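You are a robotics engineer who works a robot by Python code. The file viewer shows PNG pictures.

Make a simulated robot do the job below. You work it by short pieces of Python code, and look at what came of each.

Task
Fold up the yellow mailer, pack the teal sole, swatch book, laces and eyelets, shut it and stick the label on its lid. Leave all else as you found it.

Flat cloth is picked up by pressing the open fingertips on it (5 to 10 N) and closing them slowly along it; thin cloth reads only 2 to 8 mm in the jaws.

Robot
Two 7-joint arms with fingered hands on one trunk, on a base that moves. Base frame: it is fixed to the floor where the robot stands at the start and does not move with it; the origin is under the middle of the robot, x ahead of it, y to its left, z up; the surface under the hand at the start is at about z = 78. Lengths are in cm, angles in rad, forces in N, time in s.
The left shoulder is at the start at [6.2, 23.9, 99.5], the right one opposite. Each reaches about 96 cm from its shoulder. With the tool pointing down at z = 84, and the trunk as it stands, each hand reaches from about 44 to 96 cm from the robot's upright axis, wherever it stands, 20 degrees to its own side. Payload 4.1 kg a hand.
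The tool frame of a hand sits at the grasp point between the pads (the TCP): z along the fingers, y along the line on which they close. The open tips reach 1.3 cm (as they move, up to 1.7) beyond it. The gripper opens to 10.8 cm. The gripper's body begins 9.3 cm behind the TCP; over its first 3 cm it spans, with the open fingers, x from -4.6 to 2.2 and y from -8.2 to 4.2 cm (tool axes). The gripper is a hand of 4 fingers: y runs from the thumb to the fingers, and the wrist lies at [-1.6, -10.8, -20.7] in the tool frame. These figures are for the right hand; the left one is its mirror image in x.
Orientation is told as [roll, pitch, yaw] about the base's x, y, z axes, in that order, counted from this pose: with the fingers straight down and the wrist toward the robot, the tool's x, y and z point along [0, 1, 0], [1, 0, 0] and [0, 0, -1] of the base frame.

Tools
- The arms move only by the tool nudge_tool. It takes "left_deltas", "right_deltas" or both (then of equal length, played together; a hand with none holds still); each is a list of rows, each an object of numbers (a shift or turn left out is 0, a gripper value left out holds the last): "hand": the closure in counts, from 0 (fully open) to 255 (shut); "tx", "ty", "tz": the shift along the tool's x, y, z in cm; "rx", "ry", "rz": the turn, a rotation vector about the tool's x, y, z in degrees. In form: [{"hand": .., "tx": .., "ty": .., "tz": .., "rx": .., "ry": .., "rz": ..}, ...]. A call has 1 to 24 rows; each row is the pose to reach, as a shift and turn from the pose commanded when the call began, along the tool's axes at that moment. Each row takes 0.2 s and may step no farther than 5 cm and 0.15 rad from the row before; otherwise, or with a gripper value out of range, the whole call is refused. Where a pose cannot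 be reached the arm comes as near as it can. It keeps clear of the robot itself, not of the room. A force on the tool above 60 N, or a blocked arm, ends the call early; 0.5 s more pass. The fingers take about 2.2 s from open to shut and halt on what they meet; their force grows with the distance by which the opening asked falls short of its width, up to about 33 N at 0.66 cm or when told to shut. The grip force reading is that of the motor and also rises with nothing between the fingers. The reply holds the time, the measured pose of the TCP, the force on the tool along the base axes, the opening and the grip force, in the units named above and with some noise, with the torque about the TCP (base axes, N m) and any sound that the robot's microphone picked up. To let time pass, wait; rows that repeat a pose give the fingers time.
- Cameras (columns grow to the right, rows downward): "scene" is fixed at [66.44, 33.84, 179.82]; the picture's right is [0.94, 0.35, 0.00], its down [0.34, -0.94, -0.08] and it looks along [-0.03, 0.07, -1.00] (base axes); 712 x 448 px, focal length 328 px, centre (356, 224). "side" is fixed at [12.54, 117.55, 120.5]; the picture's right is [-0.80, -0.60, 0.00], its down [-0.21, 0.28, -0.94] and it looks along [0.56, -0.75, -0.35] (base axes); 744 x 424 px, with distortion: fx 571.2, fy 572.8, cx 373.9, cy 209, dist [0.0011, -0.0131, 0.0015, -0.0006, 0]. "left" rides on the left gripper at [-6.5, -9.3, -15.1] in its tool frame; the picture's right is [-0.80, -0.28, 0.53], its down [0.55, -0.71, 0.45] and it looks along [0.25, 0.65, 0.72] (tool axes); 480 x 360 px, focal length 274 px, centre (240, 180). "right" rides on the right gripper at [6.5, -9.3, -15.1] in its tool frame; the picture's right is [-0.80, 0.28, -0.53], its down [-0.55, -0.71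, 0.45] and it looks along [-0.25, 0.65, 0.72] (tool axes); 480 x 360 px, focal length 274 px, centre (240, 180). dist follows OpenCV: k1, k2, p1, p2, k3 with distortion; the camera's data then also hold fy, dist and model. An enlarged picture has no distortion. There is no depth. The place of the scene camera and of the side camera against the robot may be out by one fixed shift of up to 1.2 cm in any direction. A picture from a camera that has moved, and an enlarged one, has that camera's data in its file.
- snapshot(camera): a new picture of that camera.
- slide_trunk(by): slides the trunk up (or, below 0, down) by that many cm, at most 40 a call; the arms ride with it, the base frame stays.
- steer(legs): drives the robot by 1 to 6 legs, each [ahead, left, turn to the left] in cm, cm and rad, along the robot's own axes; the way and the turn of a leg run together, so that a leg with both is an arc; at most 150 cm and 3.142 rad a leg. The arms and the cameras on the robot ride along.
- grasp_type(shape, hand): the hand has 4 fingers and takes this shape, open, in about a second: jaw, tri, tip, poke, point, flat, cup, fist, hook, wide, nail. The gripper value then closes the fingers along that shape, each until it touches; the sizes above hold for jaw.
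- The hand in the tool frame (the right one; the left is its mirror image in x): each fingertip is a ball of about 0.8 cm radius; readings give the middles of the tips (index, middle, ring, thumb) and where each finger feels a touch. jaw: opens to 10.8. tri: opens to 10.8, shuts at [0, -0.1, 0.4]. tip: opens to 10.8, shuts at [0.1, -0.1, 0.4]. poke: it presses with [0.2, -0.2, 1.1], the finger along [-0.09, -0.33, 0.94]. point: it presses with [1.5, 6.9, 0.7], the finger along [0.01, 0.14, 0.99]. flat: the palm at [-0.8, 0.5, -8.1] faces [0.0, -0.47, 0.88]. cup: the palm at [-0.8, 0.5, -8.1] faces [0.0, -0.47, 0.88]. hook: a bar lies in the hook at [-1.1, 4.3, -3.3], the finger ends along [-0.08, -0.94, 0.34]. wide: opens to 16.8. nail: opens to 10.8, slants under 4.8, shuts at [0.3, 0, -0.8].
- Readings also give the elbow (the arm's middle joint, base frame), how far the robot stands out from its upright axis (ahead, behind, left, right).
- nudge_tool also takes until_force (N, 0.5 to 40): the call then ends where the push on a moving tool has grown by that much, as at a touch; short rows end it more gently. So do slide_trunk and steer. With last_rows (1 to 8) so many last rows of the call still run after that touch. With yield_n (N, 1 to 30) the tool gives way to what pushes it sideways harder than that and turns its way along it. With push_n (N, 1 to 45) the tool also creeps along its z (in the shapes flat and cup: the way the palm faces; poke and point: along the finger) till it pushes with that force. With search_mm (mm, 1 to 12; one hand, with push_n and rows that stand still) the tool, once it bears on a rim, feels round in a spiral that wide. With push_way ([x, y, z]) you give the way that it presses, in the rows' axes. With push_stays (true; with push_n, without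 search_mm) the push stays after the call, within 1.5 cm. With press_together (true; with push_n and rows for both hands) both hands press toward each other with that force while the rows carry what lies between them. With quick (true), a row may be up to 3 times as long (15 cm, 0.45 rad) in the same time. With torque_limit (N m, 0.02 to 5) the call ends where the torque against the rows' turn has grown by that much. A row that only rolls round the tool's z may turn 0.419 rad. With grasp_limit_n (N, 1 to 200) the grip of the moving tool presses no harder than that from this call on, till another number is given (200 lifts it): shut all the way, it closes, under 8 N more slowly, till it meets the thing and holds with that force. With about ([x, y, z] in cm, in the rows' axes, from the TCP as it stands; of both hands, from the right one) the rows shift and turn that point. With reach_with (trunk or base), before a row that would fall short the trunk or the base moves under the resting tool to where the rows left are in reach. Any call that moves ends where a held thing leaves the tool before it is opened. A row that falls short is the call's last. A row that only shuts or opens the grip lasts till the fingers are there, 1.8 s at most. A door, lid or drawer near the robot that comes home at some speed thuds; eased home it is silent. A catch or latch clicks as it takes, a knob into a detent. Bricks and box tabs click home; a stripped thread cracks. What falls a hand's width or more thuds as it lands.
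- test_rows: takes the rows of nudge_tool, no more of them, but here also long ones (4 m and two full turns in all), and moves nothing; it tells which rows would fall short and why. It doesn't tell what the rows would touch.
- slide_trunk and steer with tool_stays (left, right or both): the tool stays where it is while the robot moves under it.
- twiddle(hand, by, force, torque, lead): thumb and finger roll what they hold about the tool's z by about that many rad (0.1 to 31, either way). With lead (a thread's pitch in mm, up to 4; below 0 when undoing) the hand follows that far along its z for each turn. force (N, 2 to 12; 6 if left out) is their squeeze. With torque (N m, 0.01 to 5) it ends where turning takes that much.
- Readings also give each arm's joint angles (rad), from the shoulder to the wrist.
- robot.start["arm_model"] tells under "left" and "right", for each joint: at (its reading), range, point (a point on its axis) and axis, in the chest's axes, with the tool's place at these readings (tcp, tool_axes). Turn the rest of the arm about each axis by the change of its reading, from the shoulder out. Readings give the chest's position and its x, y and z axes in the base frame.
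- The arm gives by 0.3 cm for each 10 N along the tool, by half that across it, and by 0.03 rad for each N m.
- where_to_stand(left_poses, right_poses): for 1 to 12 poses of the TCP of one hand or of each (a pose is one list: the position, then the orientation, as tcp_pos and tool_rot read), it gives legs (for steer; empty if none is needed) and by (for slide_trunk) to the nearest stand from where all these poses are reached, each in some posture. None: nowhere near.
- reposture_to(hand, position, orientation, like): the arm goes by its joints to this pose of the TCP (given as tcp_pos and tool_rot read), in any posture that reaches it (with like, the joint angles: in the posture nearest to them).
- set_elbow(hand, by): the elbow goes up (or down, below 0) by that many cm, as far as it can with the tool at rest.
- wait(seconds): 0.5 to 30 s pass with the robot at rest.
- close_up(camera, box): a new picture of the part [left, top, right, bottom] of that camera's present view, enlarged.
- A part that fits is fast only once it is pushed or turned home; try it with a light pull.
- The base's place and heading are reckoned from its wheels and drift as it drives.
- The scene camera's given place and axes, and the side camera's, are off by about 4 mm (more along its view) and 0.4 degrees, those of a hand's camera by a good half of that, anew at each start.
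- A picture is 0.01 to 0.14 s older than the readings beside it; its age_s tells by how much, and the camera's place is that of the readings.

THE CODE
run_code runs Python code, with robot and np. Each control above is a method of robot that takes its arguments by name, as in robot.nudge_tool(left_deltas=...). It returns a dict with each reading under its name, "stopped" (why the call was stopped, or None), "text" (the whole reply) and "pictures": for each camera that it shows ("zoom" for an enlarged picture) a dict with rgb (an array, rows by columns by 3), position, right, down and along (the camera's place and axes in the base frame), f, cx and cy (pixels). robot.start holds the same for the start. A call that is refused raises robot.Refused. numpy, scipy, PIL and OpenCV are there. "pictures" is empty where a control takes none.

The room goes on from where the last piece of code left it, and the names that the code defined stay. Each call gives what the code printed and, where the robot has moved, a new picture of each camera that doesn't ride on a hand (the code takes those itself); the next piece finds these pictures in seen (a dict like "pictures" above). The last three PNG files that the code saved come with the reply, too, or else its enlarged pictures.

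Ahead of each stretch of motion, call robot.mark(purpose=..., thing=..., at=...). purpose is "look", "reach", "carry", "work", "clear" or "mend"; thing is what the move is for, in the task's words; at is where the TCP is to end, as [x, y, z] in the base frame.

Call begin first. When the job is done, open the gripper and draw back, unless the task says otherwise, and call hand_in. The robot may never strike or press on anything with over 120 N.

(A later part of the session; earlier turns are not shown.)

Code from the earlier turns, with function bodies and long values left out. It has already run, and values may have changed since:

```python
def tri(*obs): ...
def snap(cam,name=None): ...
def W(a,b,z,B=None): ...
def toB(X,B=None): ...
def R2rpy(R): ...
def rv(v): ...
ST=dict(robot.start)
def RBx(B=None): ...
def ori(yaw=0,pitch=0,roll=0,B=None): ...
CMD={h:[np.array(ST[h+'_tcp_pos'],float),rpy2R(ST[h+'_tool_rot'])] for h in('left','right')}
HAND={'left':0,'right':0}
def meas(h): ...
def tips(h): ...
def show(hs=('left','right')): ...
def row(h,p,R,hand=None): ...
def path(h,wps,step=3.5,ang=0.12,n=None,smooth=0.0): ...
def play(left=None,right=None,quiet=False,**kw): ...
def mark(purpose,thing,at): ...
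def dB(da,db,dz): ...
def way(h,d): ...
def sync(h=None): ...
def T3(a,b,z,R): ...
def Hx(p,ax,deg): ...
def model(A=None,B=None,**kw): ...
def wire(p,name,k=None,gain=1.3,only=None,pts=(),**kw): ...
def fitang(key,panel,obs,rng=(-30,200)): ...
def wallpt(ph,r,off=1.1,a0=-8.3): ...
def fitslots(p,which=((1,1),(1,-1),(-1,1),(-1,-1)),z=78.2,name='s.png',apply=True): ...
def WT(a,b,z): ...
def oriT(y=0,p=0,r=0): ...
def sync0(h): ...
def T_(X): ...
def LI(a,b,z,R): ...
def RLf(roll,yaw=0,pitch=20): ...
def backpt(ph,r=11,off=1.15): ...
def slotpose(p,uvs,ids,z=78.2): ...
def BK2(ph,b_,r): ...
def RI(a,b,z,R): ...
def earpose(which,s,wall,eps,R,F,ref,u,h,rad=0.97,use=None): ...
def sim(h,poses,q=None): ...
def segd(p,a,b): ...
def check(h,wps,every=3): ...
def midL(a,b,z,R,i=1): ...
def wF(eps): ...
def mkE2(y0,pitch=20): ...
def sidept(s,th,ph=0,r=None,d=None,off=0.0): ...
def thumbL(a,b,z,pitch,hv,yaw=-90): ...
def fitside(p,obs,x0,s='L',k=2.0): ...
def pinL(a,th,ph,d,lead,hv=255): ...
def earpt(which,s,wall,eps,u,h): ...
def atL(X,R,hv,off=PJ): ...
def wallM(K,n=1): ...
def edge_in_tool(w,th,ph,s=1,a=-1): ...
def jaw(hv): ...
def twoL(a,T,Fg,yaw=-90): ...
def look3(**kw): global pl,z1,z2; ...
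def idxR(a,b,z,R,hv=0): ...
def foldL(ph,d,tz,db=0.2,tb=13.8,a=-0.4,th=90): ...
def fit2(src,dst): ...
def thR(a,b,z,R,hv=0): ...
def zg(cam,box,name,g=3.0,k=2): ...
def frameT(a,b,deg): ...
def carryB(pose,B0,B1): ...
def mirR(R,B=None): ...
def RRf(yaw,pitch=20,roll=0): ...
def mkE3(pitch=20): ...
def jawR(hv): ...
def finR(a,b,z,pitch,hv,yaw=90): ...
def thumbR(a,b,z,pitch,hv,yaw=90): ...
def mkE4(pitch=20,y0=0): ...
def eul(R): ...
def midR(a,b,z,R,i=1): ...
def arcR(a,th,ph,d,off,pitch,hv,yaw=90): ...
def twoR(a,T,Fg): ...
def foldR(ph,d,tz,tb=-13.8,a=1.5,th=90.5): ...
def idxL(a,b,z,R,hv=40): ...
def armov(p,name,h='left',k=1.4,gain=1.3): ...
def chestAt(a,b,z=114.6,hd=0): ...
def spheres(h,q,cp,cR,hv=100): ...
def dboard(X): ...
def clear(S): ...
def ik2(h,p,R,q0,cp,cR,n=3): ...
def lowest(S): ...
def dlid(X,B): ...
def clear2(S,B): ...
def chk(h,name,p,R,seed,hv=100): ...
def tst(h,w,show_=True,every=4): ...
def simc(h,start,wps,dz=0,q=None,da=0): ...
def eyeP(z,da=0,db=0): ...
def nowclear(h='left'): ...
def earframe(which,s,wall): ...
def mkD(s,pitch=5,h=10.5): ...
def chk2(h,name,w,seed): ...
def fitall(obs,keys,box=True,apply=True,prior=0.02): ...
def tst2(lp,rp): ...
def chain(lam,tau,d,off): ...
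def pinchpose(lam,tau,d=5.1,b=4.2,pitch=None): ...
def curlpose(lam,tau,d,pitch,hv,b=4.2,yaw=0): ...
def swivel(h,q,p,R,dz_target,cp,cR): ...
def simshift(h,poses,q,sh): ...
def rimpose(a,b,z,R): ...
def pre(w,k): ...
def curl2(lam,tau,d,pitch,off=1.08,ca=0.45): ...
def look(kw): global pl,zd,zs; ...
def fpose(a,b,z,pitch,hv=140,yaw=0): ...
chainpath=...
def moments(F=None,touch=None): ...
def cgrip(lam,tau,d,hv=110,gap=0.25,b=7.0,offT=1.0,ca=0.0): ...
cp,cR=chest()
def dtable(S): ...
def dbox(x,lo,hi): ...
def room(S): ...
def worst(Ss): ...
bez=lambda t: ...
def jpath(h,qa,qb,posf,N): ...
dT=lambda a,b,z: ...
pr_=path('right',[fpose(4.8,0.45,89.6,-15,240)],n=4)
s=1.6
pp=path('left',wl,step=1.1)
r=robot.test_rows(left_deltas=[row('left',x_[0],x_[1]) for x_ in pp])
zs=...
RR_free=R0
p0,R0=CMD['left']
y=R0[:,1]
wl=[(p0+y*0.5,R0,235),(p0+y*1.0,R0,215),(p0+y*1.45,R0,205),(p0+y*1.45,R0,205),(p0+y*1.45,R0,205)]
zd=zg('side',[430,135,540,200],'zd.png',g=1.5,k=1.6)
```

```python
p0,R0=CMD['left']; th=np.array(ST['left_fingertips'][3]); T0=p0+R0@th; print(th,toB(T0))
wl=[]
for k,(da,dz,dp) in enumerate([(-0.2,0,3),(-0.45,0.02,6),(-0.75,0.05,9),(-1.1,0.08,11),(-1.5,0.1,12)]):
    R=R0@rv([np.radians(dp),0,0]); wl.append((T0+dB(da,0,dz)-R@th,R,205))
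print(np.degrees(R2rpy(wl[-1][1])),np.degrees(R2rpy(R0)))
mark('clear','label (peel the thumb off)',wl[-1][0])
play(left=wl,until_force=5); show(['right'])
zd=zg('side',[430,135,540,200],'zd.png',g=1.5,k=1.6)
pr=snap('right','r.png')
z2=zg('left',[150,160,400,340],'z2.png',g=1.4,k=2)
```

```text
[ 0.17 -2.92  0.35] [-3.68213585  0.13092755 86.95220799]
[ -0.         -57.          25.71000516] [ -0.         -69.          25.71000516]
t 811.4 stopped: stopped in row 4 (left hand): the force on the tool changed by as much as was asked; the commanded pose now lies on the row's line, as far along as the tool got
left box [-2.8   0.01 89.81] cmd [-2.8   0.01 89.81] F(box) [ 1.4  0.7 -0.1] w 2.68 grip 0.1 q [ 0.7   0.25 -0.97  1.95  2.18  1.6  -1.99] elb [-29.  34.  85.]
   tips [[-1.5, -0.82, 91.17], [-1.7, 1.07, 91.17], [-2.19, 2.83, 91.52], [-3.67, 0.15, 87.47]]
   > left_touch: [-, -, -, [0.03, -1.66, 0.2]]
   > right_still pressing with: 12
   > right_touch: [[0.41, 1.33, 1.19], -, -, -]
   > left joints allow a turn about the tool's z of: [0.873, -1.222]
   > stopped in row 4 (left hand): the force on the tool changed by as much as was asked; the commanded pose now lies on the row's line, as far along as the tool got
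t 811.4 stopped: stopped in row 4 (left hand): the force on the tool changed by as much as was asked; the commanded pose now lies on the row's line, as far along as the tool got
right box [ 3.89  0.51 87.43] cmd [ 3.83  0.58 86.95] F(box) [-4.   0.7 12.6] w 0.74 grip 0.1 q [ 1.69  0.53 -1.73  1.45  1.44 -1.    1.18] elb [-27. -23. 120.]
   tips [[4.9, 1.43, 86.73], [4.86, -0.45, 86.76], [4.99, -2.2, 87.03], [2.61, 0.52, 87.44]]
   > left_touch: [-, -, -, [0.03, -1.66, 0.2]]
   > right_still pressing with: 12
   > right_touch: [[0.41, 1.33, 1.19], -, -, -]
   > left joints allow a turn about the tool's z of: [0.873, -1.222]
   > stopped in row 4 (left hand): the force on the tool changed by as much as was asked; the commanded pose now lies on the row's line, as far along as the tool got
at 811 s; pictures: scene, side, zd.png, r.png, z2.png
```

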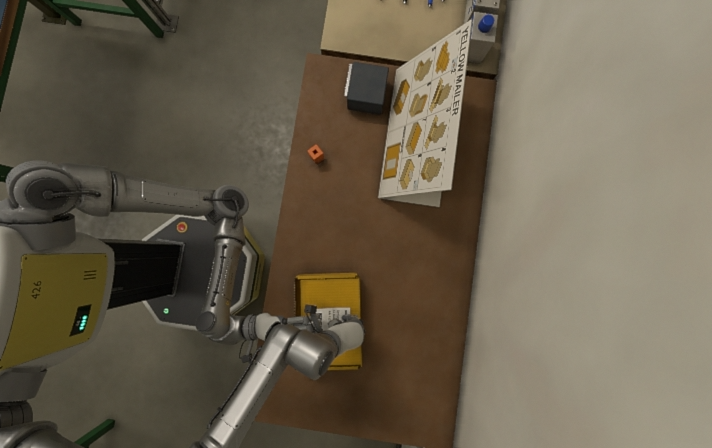

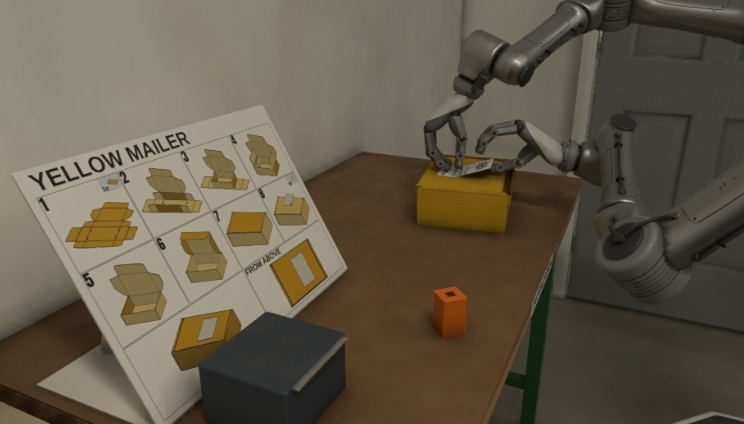

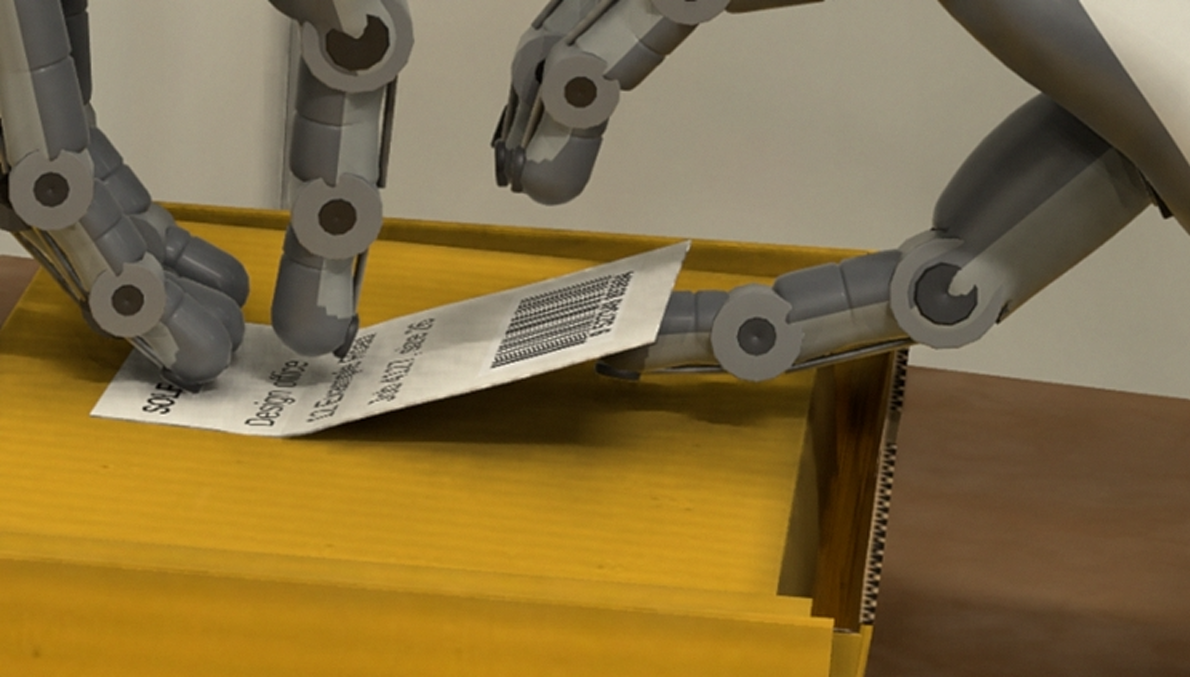

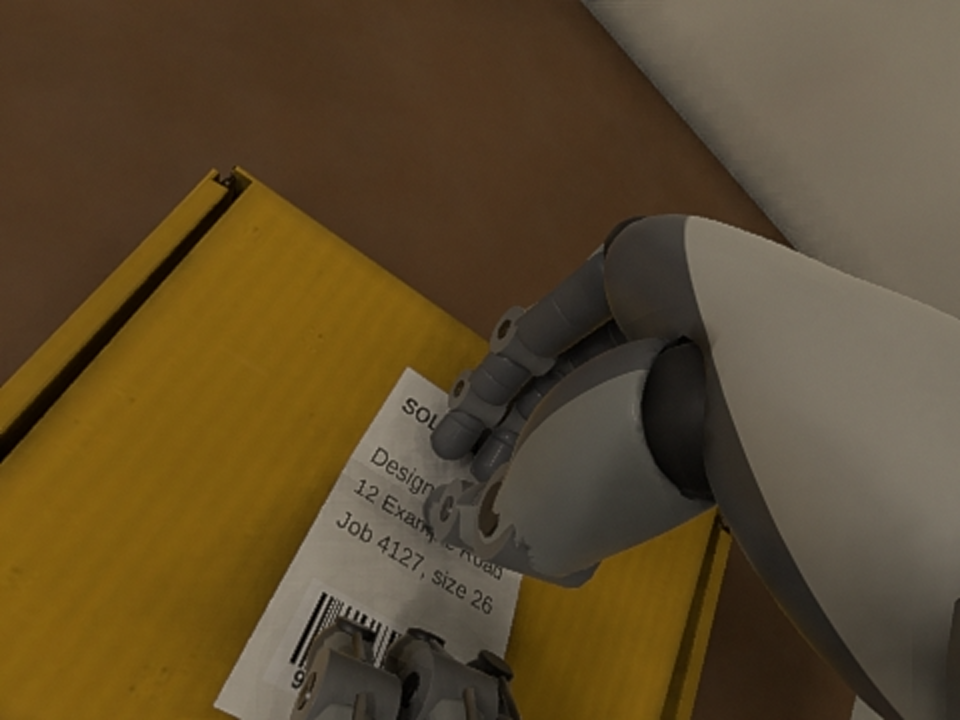

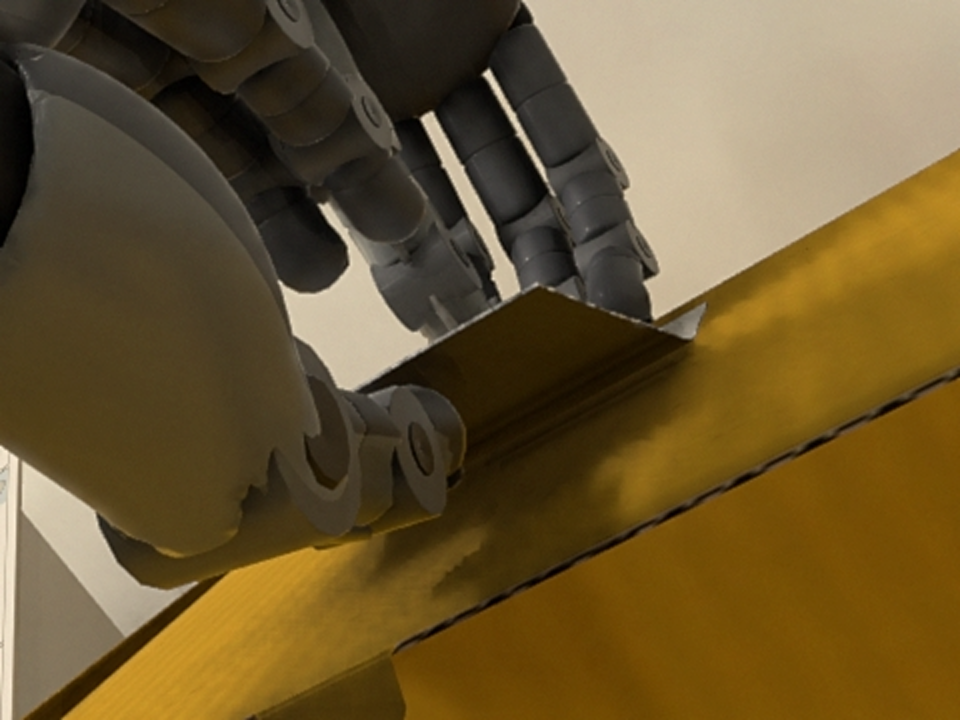

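```python
p0,R0=CMD['left']; th=np.array(ST['left_fingertips'][3]); T0=p0+R0@th; print(th,toB(T0),np.degrees(R2rpy(R0)),HAND['left'])
pit0=-np.degrees(R2rpy(R0))[1]
wl=[]
for da,dz,pit,hv in[(0.05,-0.05,57,210),(0.0,-0.12,51,216),(-0.05,-0.18,45,222),(-0.15,-0.22,40,222),(-0.35,-0.25,37,222),(-0.65,-0.25,36,222),(-1.0,-0.25,36,222),(-1.4,-0.2,36,222),(-1.9,-0.1,36,222)]:
    R=R0@rv([np.radians(pit0-pit),0,0]); t=th+np.array([0,4.85*(hv-205)/255,0]); wl.append((T0+dB(da,0,dz)-R@t,R,hv))
r=robot.test_rows(left_deltas=[row('left',x_[0],x_[1]) for x_ in wl]); print(r['text'].split('\n')[0])
if 'short' not in r['text'].split('\n')[0]:
    mark('clear','label (peel the thumb off)',wl[-1][0])
    play(left=wl,until_force=6); show(['right'])
    zd=zg('side',[430,125,540,200],'zd.png',g=1.5,k=1.6)
    pr=snap('right','r.png')
    z2=zg('left',[150,160,400,340],'z2.png',g=1.4,k=2)
```

```text
[ 0.21 -2.47  0.33] [-3.67088026  0.15429547 87.47053618] [ -0.17188734 -62.22321655  25.89769234] 205
every row is in reach
t 813.8 stopped: stopped in row 9 (left hand): the force on the tool changed by as much as was asked; the commanded pose now lies on the row's line, as far along as the tool got
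left box [-3.37 -0.03 88.69] cmd [-3.37 -0.03 88.69] F(box) [0.  0.1 0.4] w 1.33 grip 0.1 q [ 0.73  0.18 -0.7   1.98  2.63  1.73 -2.22] elb [-28.  31.  85.]
   tips [[-1.85, -0.8, 89.18], [-2.05, 1.02, 89.24], [-2.36, 2.89, 89.61], [-4.52, -0.15, 87.52]]
   > right_still pressing with: 12
   > right_touch: [[0.39, 1.29, 1.24], -, -, -]
   > left joints allow a turn about the tool's z of: [0.349, -0.873]
   > stopped in row 9 (left hand): the force on the tool changed by as much as was asked; the commanded pose now lies on the row's line, as far along as the tool got
t 813.8 stopped: stopped in row 9 (left hand): the force on the tool changed by as much as was asked; the commanded pose now lies on the row's line, as far along as the tool got
right box [ 3.76  0.5  87.57] cmd [ 3.83  0.58 86.95] F(box) [-4.  -1.2 11.5] w 0.64 grip 0.0 q [ 1.69  0.53 -1.72  1.45  1.44 -1.    1.18] elb [-26. -23. 120.]
   tips [[4.82, 1.39, 86.85], [4.72, -0.46, 86.9], [4.85, -2.21, 87.18], [2.47, 0.51, 87.58]]
   > right_still pressing with: 12
   > right_touch: [[0.39, 1.29, 1.24], -, -, -]
   > left joints allow a turn about the tool's z of: [0.349, -0.873]
   > stopped in row 9 (left hand): the force on the tool changed by as much as was asked; the commanded pose now lies on the row's line, as far along as the tool got
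at 814 s; pictures: scene, side, zd.png, r.png, z2.png
```

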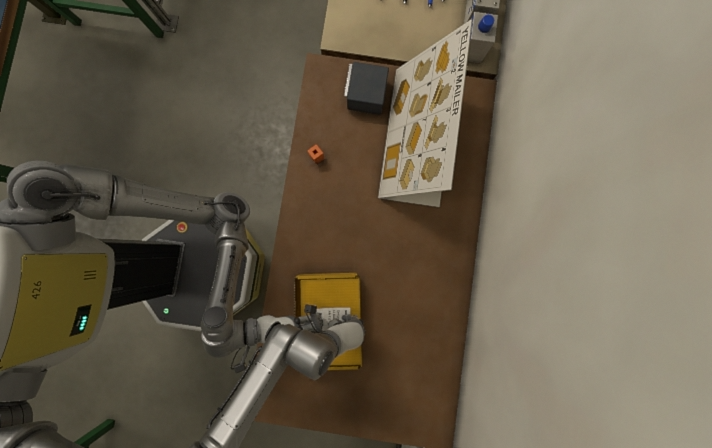

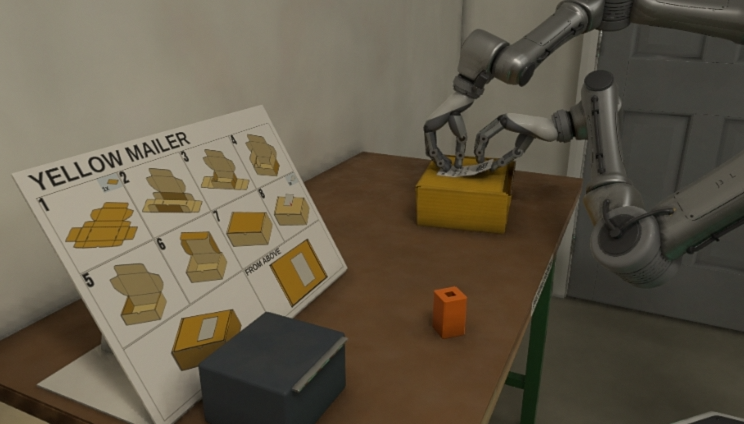

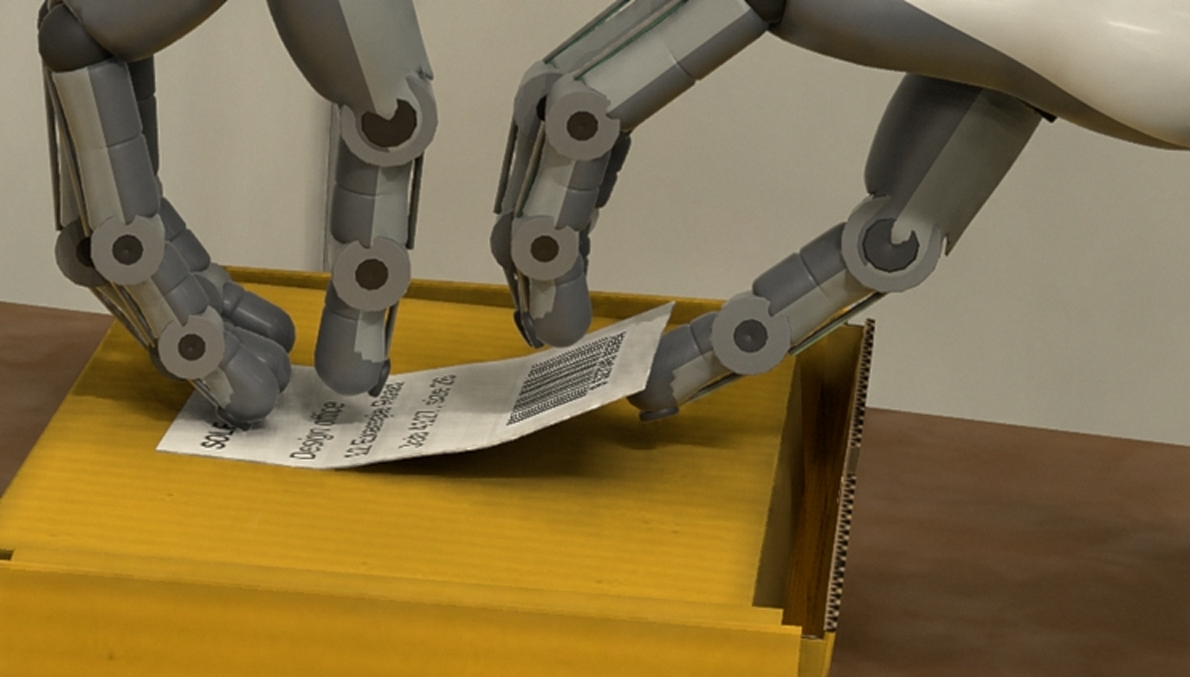

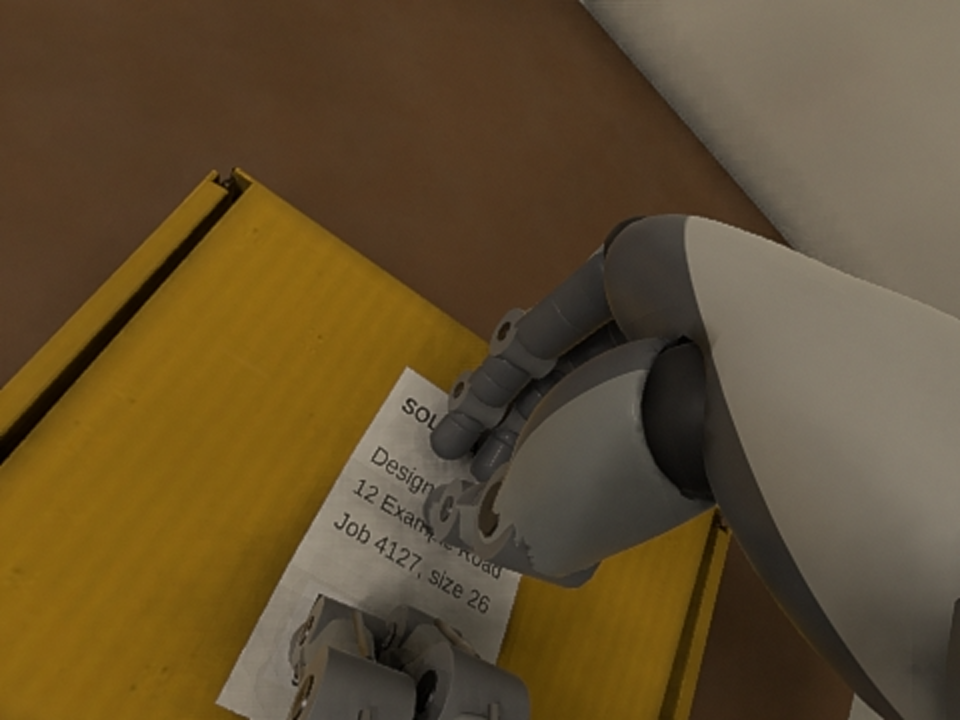

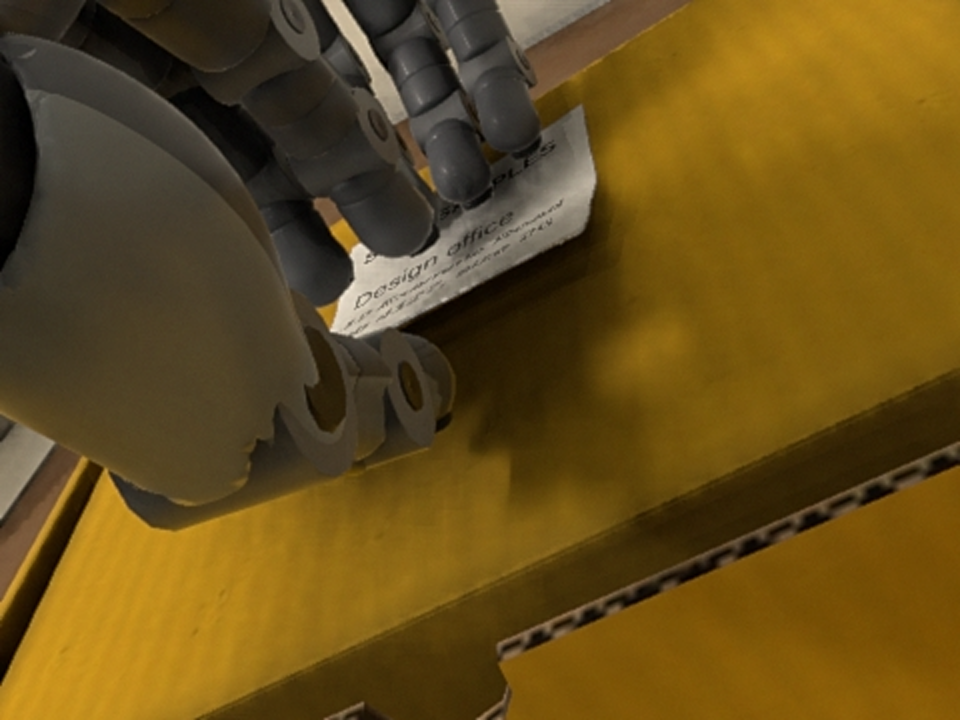

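```python
p0,R0=CMD['left']
w1=[(p0+dB(-2.2,0,0.1),R0,222)]
w2=[(p0+dB(-5,1,2.5),ori(4,42),200),(W(-12.5,9,97),ori(0,52),90),(W(-15,19,101),ori(-5,58),0)]
pp=chainpath('left',(w1,dict(n=3)),(w2,dict(n=12)))
r=robot.test_rows(left_deltas=[row('left',x_[0],x_[1]) for x_ in pp]); print(r['text'].split('\n')[0])
S=sim('left',pp); print(worst([spheres('left',s_[0],cp,cR,w_[2]) for s_,w_ in zip(S[3:],pp[3:])]),np.round(S[-1][0],2),np.round(T_(S[-1][1][3])),np.round(T_(S[-1][1][5])))
if 'short' not in r['text'].split('\n')[0]:
    mark('clear','label',pp[-1][0])
    play(left=pp,until_force=None) if False else play(left=pp)
    show(['right'])
    zs=zg('scene',[280,265,380,380],'zs.png',g=1.2,k=2)
    zd=zg('side',[430,135,540,200],'zd.png',g=1.5,k=1.6)
    pr=snap('right','r.png')
```

```text
left hand would fall short: row 11, 12, 13, 14, 15 (row 11: joint 4, 6 at its end (1 is at the shoulder); short by 2.1 cm and 0.017 rad; another posture of the arm reaches the last pose; with reach_with the robot looks for a place from which the rows are in reach)
{'board': (26.7, 'tip'), 'wall': (46.4, 'tip'), 'table': (8.8, 'upper'), 'block': (17.7, 'upper'), 'printer': (32.0, 'upper'), 'label': (30.9, 'upper'), 'box': (1.7, 'tip')} [ 0.56  0.85 -0.68  2.51  2.7   1.78 -2.13] [-38.  40.  92.] [-30.   7.  99.]
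at 814 s; pictures: scene, side
```

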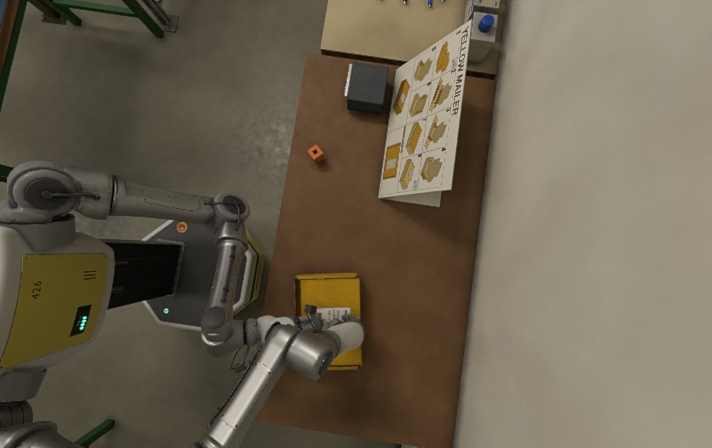

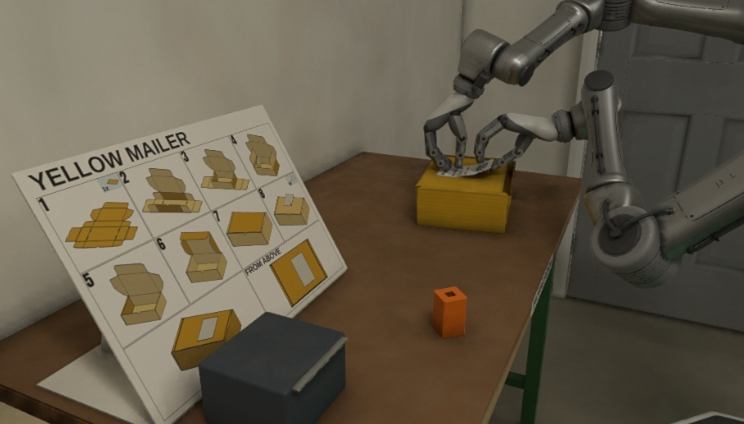

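```python
w2=[(p0+dB(-4,1.5,2.5),ori(2,42),205),(W(-8.5,10,96.5),ori(-8,50),120),(W(-7.5,30,108),ori(-22,55),0)]
pp=chainpath('left',(w1,dict(n=3)),(w2,dict(n=13)))
r=robot.test_rows(left_deltas=[row('left',x_[0],x_[1]) for x_ in pp]); print(r['text'].split('\n')[0])
S=sim('left',pp); print(worst([spheres('left',s_[0],cp,cR,w_[2]) for s_,w_ in zip(S[3:],pp[3:])]),np.round(S[-1][0],2),np.round(T_(S[-1][1][3])),np.round(T_(S[-1][1][5])))
SR=spheres('right',np.array(ST['right_joint angles']),cp,cR,240)
dRL=[min((np.linalg.norm(X-Y)-r1-r2,n1,n2) for X,r1,n1 in spheres('left',s_[0],cp,cR,w_[2]) for Y,r2,n2 in SR) for s_,w_ in zip(S,pp)]
print([(round(d[0],1),d[1],d[2]) for d in dRL])
if 'short' not in r['text'].split('\n')[0] and min(d[0] for d in dRL[2:])>1.5:
    mark('clear','label',pp[-1][0])
    play(left=pp)
    show(['right'])
    zs=zg('scene',[280,265,380,380],'zs.png',g=1.2,k=2)
    zd=zg('side',[430,135,540,200],'zd.png',g=1.5,k=1.6)
    pr=snap('right','r.png')
```

```text
left hand would fall short: row 10, 11, 12, 13, 14, 15, 16 (row 10: joint 4, 5 at its end (1 is at the shoulder); short by 2.8 cm and 0.035 rad; another posture of the arm reaches the last pose; with reach_with the robot looks for a place from which the rows are in reach)
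{'board': (30.0, 'tip'), 'wall': (45.8, 'tip'), 'table': (8.9, 'upper'), 'block': (17.6, 'upper'), 'printer': (32.4, 'upper'), 'label': (31.2, 'upper'), 'box': (2.3, 'tip')} [ 1.27  1.79 -1.23  2.51  2.86  0.92 -1.27] [-51.  50. 124.] [-29.  27. 112.]
[(np.float64(2.0), 'fing', 'hand'), (np.float64(2.6), 'fing', 'hand'), (np.float64(3.3), 'fing', 'hand'), (np.float64(4.1), 'hand', 'link'), (np.float64(4.0), 'hand', 'link'), (np.float64(4.5), 'fing', 'link'), (np.float64(4.0), 'fing', 'cam'), (np.float64(3.6), 'fing', 'cam'), (np.float64(4.2), 'fing', 'cam'), (np.float64(6.5), 'tip', 'cam'), (np.float64(11.6), 'tip', 'cam'), (np.float64(17.0), 'tip', 'cam'), (np.float64(20.0), 'hand', 'cam'), (np.float64(21.4), 'tip', 'cam'), (np.float64(22.4), 'tip', 'cam'), (np.float64(23.2), 'tip', 'cam')]
at 814 s; pictures: scene, side
```

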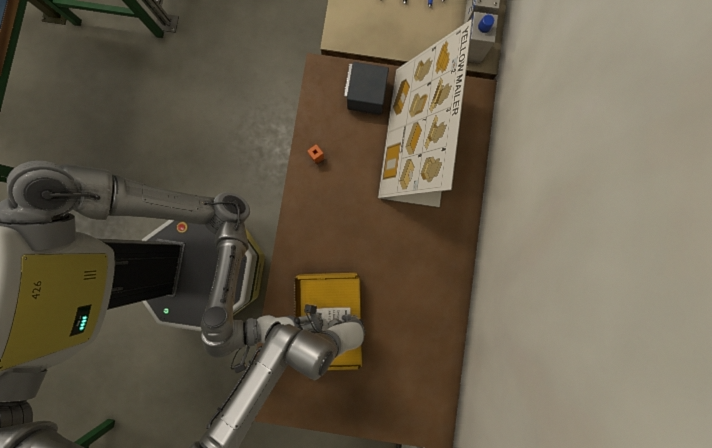

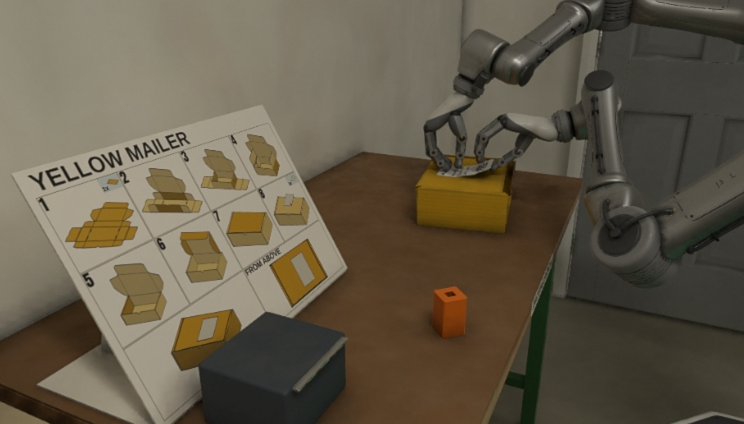

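```python
cands={}
for nm,w2 in dict(
 a=[(p0+dB(-4,1.5,2.2),ori(2,45),205),(W(-7,10,94),ori(-5,62),140),(W(-5,28,95),ori(-15,68),0)],
 b=[(p0+dB(-4,1.5,2.2),ori(2,45),205),(W(-7,10,94),ori(-12,60),140),(W(-4,26,95),ori(-45,60),0)],
 c=[(p0+dB(-4,1.5,2.2),ori(2,45),205),(W(-7,10,94),ori(-5,62),140),(W(-6,30,96),ori(-12,68),30),(WT(-18,47,97),oriT(0,66),0)]).items():
    pp=chainpath('left',(w1,dict(n=3)),(w2,dict(step=3.6,ang=0.11))); cands[nm]=pp
    r=robot.test_rows(left_deltas=[row('left',x_[0],x_[1]) for x_ in pp[:24]]); print(nm,len(pp),r['text'].split('\n')[0][:150])
    S=sim('left',pp); print(worst([spheres('left',s_[0],cp,cR,w_[2]) for s_,w_ in zip(S[3:],pp[3:])]),np.round(S[-1][0],2))
    dRL=[min((np.linalg.norm(X-Y)-r1-r2) for X,r1,n1 in spheres('left',s_[0],cp,cR,w_[2]) for Y,r2,n2 in SR) for s_,w_ in zip(S,pp)]; print(np.round(dRL,1))
```

```text
a 13 every row is in reach
{'board': (25.2, 'tip'), 'wall': (46.2, 'tip'), 'table': (9.0, 'upper'), 'block': (17.8, 'fing'), 'printer': (33.7, 'upper'), 'label': (32.5, 'upper'), 'box': (1.7, 'tip')} [ 0.3   1.21 -0.66  2.45  2.39  1.05 -1.47]
[ 2.   2.6  3.3  4.3  4.4  4.8  5.6  5.4  6.6  8.6 11.2 14.1 17. ]
b 13 every row is in reach
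{'board': (24.4, 'tip'), 'wall': (45.4, 'tip'), 'table': (9.0, 'upper'), 'block': (13.2, 'wrist'), 'printer': (29.2, 'wrist'), 'label': (29.2, 'wrist'), 'box': (1.8, 'tip')} [ 0.22  1.28 -0.37  2.23  2.46  0.2  -1.22]
[ 2.   2.6  3.3  4.3  4.4  4.7  5.6  5.3  5.9  7.5  9.6 11.6 13.8]
c 22 every row is in reach
{'board': (26.3, 'tip'), 'wall': (46.2, 'tip'), 'table': (9.0, 'upper'), 'block': (8.1, 'tip'), 'printer': (19.5, 'tip'), 'label': (18.2, 'tip'), 'box': (1.7, 'tip')} [-0.41  2.03 -0.59  2.25  1.93  1.4  -0.31]
[ 2.   2.6  3.3  4.3  4.4  4.8  5.5  5.6  7.   9.2 12.  15.  17.9 21.2 24.5 27.9 31.3 33.2 33.2 33.2 33.2 33.2]
at 814 s; pictures: scene, side
```

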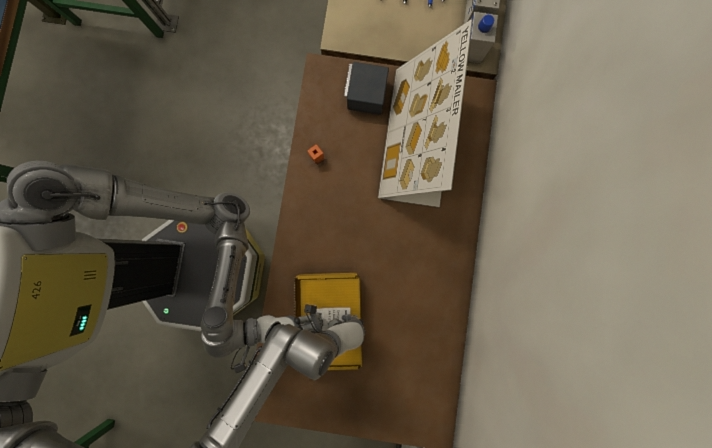

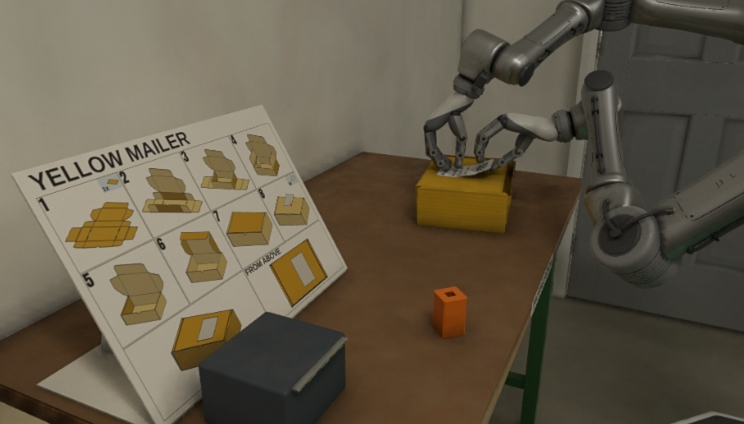

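```python
w2=[(p0+dB(-4,1.5,2.2),ori(2,45),205),(W(-7.5,10,94),ori(-5,62),140),(W(-9.5,30,95),ori(-15,68),0)]
pp=chainpath('left',(w1,dict(n=3)),(w2,dict(step=3.2,ang=0.11)))
r=robot.test_rows(left_deltas=[row('left',x_[0],x_[1]) for x_ in pp]); t=r['text'].split('\n')[0]; print(len(pp),t)
if 'short' in t: pp=cands['a']
mark('clear','label',pp[-1][0])
play(left=pp)
show(['right'])
zs=zg('scene',[280,265,380,380],'zs.png',g=1.2,k=2)
zd=zg('side',[430,135,540,200],'zd.png',g=1.5,k=1.6)
pr=snap('right','r.png')
```

```text
14 every row is in reach
t 817.8 stopped: None
left box [-9.47 29.93 94.87] cmd [-9.5 30.  95. ] F(box) [-0.1  1.   0.4] w 10.8 grip 0.0 q [-0.14  0.8  -0.06  2.5   2.68  0.6  -2.  ] elb [-54.  62.  85.]
   tips [[-7.15, 28.41, 100.33], [-6.64, 30.12, 100.38], [-6.38, 32.0, 100.63], [-11.37, 31.17, 89.2]]
   > right_still pressing with: 12
   > right_touch: [[0.52, 1.28, 1.26], -, -, -]
   > left joints allow a turn about the tool's z of: [1.396, -0.524]
t 817.8 stopped: None
right box [ 3.92  0.54 87.54] cmd [ 3.83  0.58 86.95] F(box) [-1.4 -1.7 11.9] w 0.69 grip 0.0 q [ 1.69  0.53 -1.72  1.44  1.44 -1.    1.17] elb [-26. -23. 120.]
   tips [[4.93, 1.44, 86.83], [4.89, -0.42, 86.87], [5.01, -2.17, 87.15], [2.64, 0.55, 87.55]]
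   > right_still pressing with: 12
   > right_touch: [[0.52, 1.28, 1.26], -, -, -]
   > left joints allow a turn about the tool's z of: [1.396, -0.524]
at 818 s; pictures: scene, side, zs.png, zd.png, r.png
```

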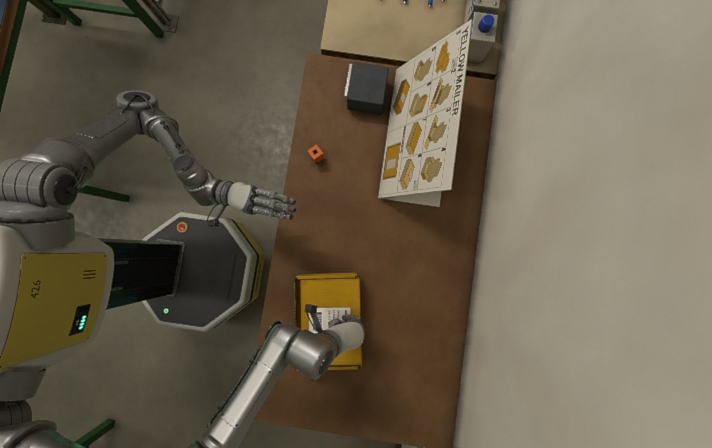

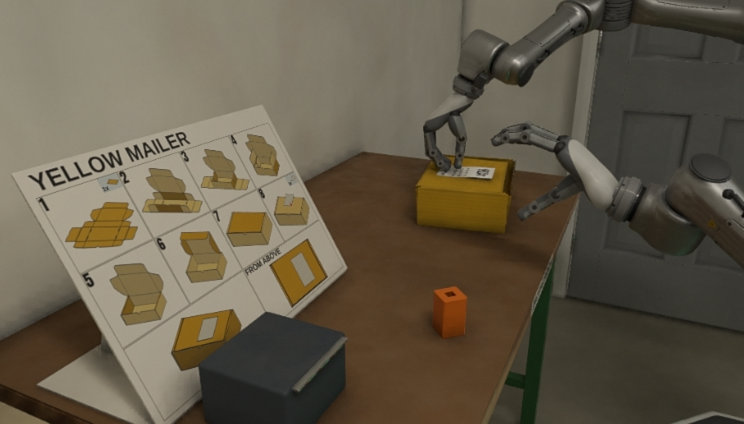

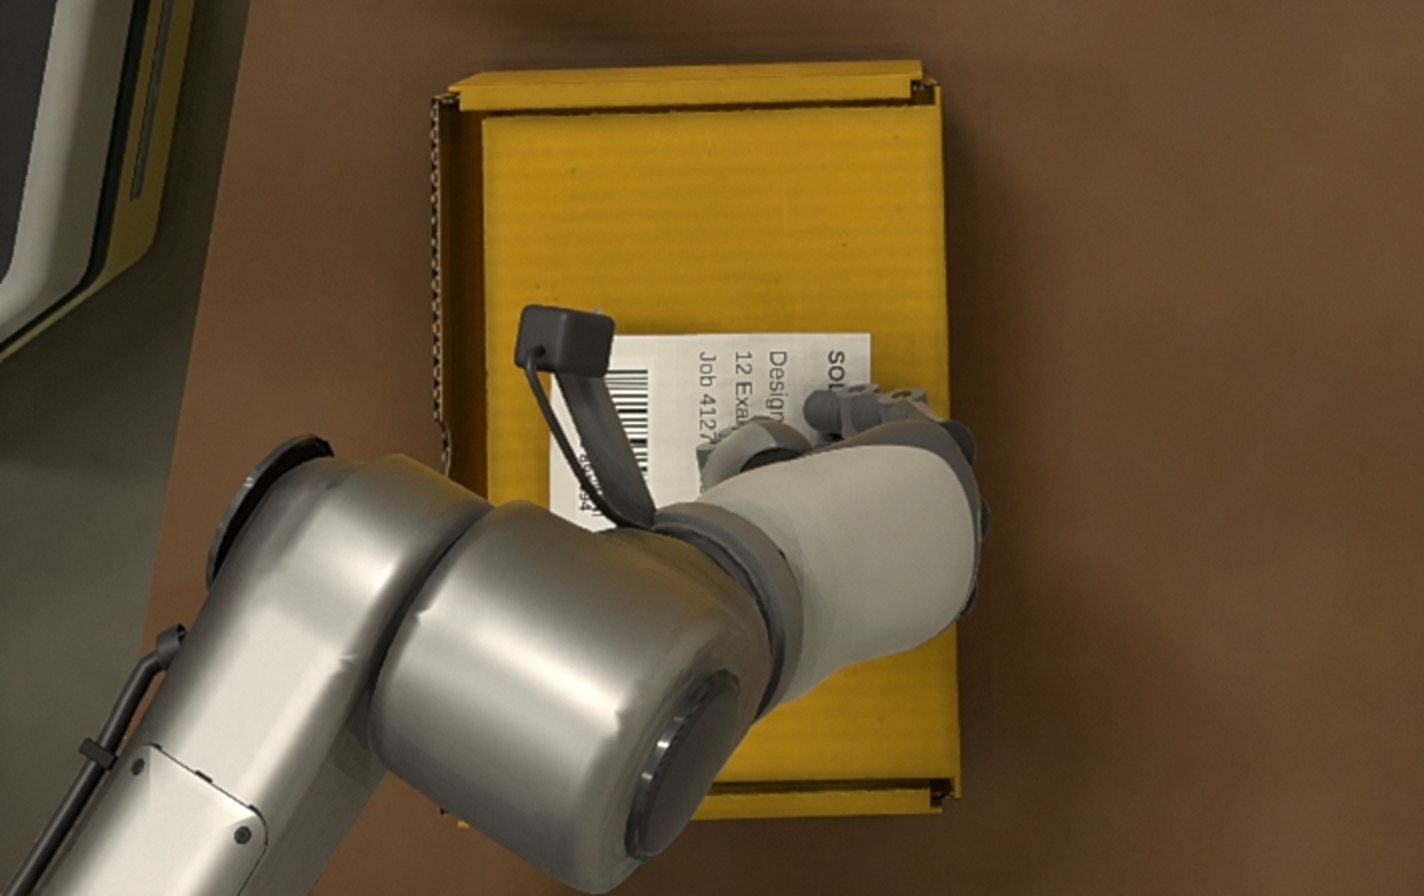

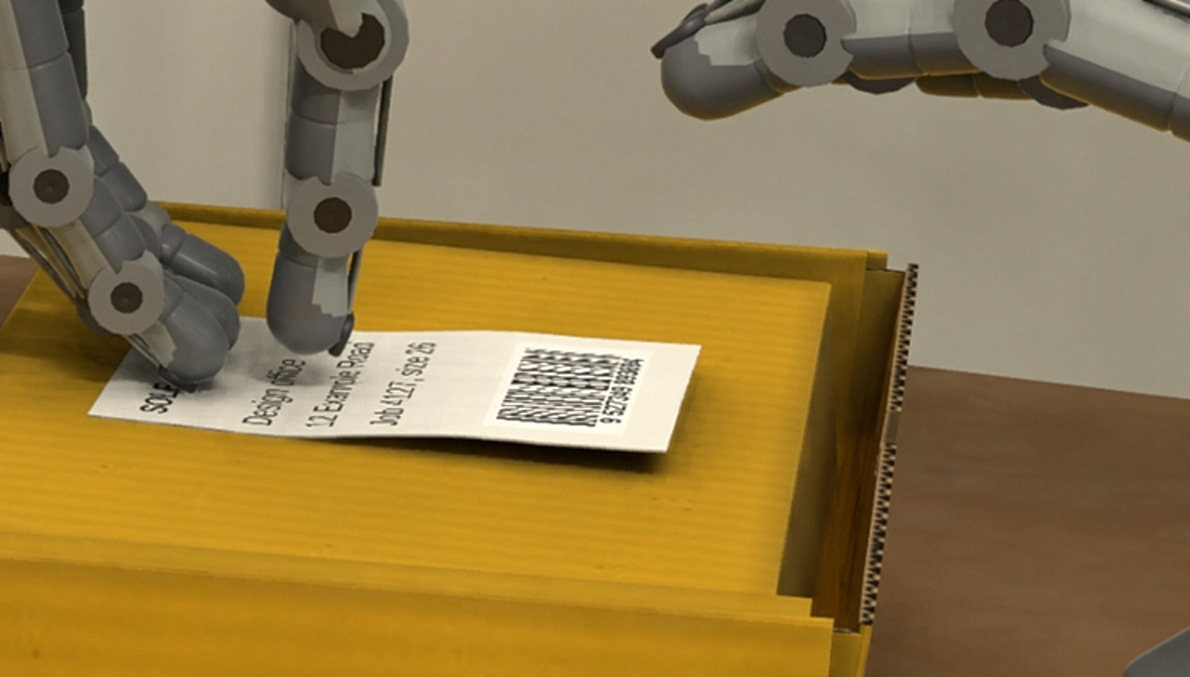

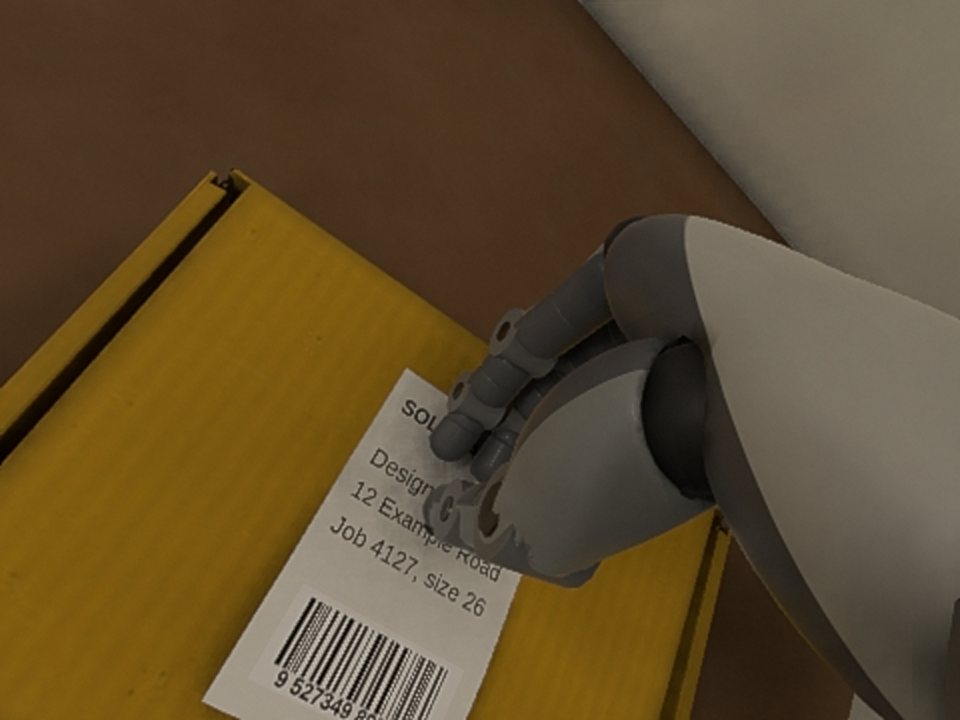

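```python
sync('right'); CMD['right'][1]=RR_free
Rq=ori(0,-14,5.5); fq=jawR(240)[1]
def tp(a,z,b=1.5): return (W(a,b,z)-Rq@fq,Rq,240)
def zl_(a): return 86.85+(a-4.85)*0.026
def press(a,b=1.5,n=15):
    x=toB(CMD['right'][0]+CMD['right'][1]@fq)
    mark('work','label (press it on)',tp(a,zl_(a),b)[0])
    up=(CMD['right'][0]+dB(0,0,1.35),CMD['right'][1],240)
    pp=[up,tp((x[0]+a)/2,zl_(a)+1.5,(x[1]+b)/2),tp(a,zl_(a)+1.1,b),tp(a,zl_(a)+0.35,b)]
    play(right=pp,quiet=True)
    play(right=[tp(a,zl_(a)+0.1,b)]*7,push_n=n,push_way=way('right',(0,0,-1)),quiet=True); CMD['right'][1]=Rq
    p,R=meas('right'); tl=ST.get('right_touch')
    print(a,'F',np.round(RBx().T@np.array(ST['right_contact_force']),1),'tips',np.round(toB(tips('right')),2).tolist())
    print('   touch',[None if t is None or isinstance(t,str) else np.round(toB(p+R@np.array(t)),2).tolist() for t in tl] if isinstance(tl,list) else tl, ST['stopped'])
press(5.45)
zd=zg('side',[430,135,540,200],'zd.png',g=1.5,k=1.6)
print([l for l in ST['text'].split('\n') if 'touch' in l or 'mean' in l])
```

```text
5.45 F [-0.9 -0.1 16.7] tips [[5.38, 2.25, 86.72], [5.42, 0.48, 86.68], [5.62, -1.25, 86.68], [3.3, 1.44, 87.3]]
   touch [[5.32, 2.05, 85.86], [4.93, 0.18, 85.82], [5.44, -1.6, 85.89], None] None
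['left_mean force: [-0.28, -0.17, -0.28]', 'right_mean force: [0.87, 0.83, 15.15]', 'right_touch: [[0.53, 1.07, 1.3], [-1.35, 0.7, 1.24], [-3.1, 1.19, 0.87], -]']
at 822 s; pictures: scene, side, zd.png
```

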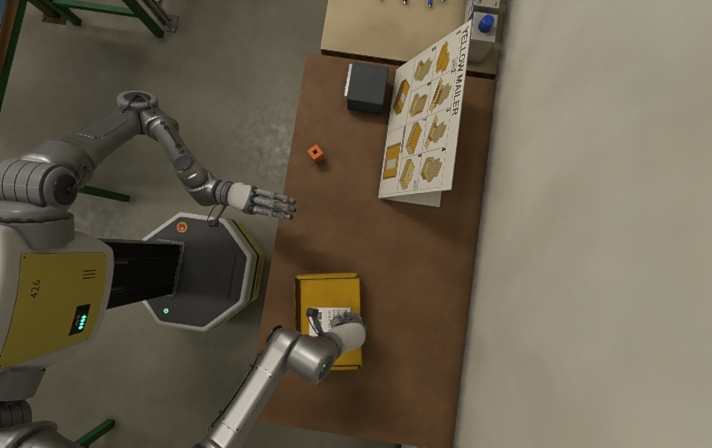

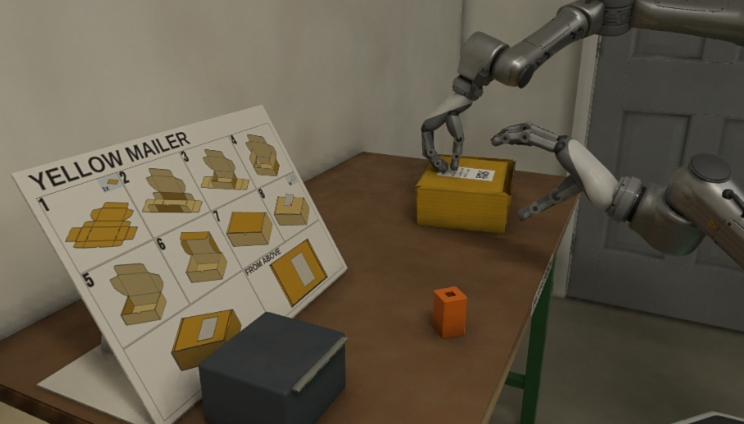

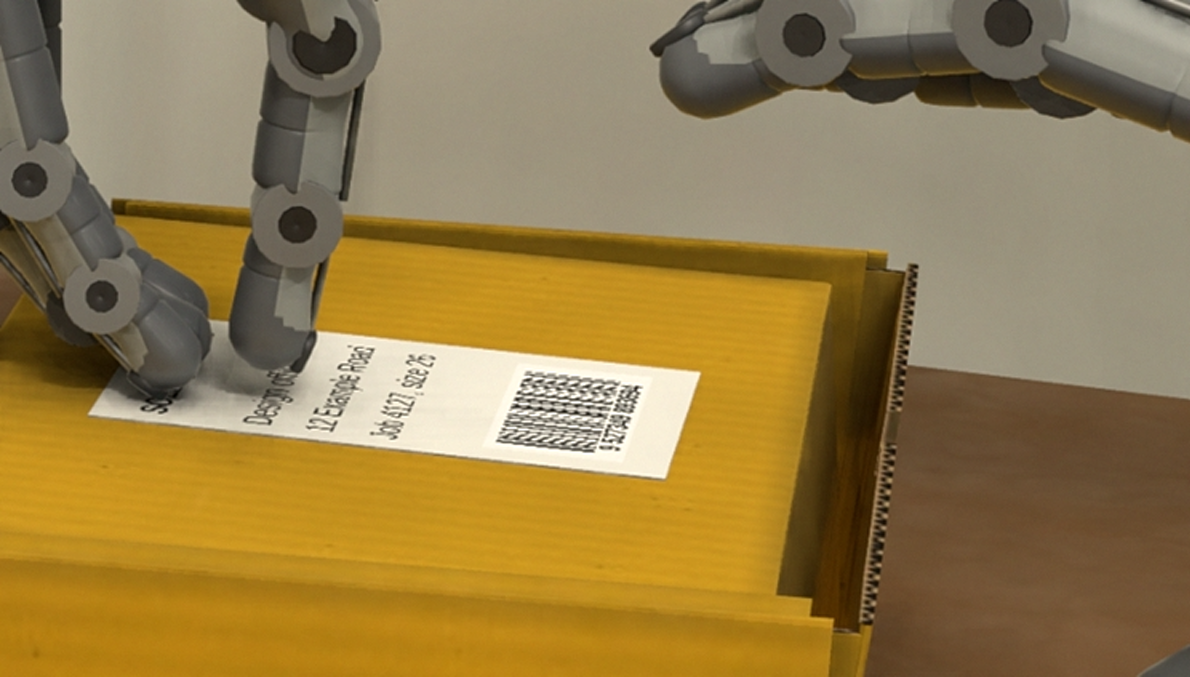

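```python
for a in(2.7,-0.15,-3.0):
    press(a,b=1.45)
    if ST['stopped']: break
zd=zg('side',[430,135,540,200],'zd.png',g=1.5,k=1.6)
pr=snap('right','r.png')
```

```text
2.7 F [-1.  -0.9 16.6] tips [[2.58, 2.14, 86.96], [2.62, 0.38, 86.79], [2.72, -1.5, 86.97], [0.58, 1.44, 87.53]]
   touch [[2.42, 1.81, 86.02], [2.12, 0.05, 86.09], None, None] None
-0.15 F [-0.4 -0.7 16.5] tips [[-0.32, 2.2, 86.7], [-0.24, 0.44, 86.57], [0.02, -1.45, 86.52], [-2.28, 1.45, 87.24]]
   touch [[-0.43, 1.95, 85.86], [-0.87, -0.03, 85.79], [-0.45, -1.72, 85.8], None] None
-3.0 F [ 0.9 -0.6 16.6] tips [[-2.99, 2.18, 86.57], [-3.07, 0.36, 86.46], [-2.81, -1.41, 86.46], [-5.14, 1.32, 87.11]]
   touch [[-3.13, 1.81, 85.78], [-3.61, -0.06, 85.61], None, None] None
at 831 s; pictures: scene, side, zd.png, r.png
```

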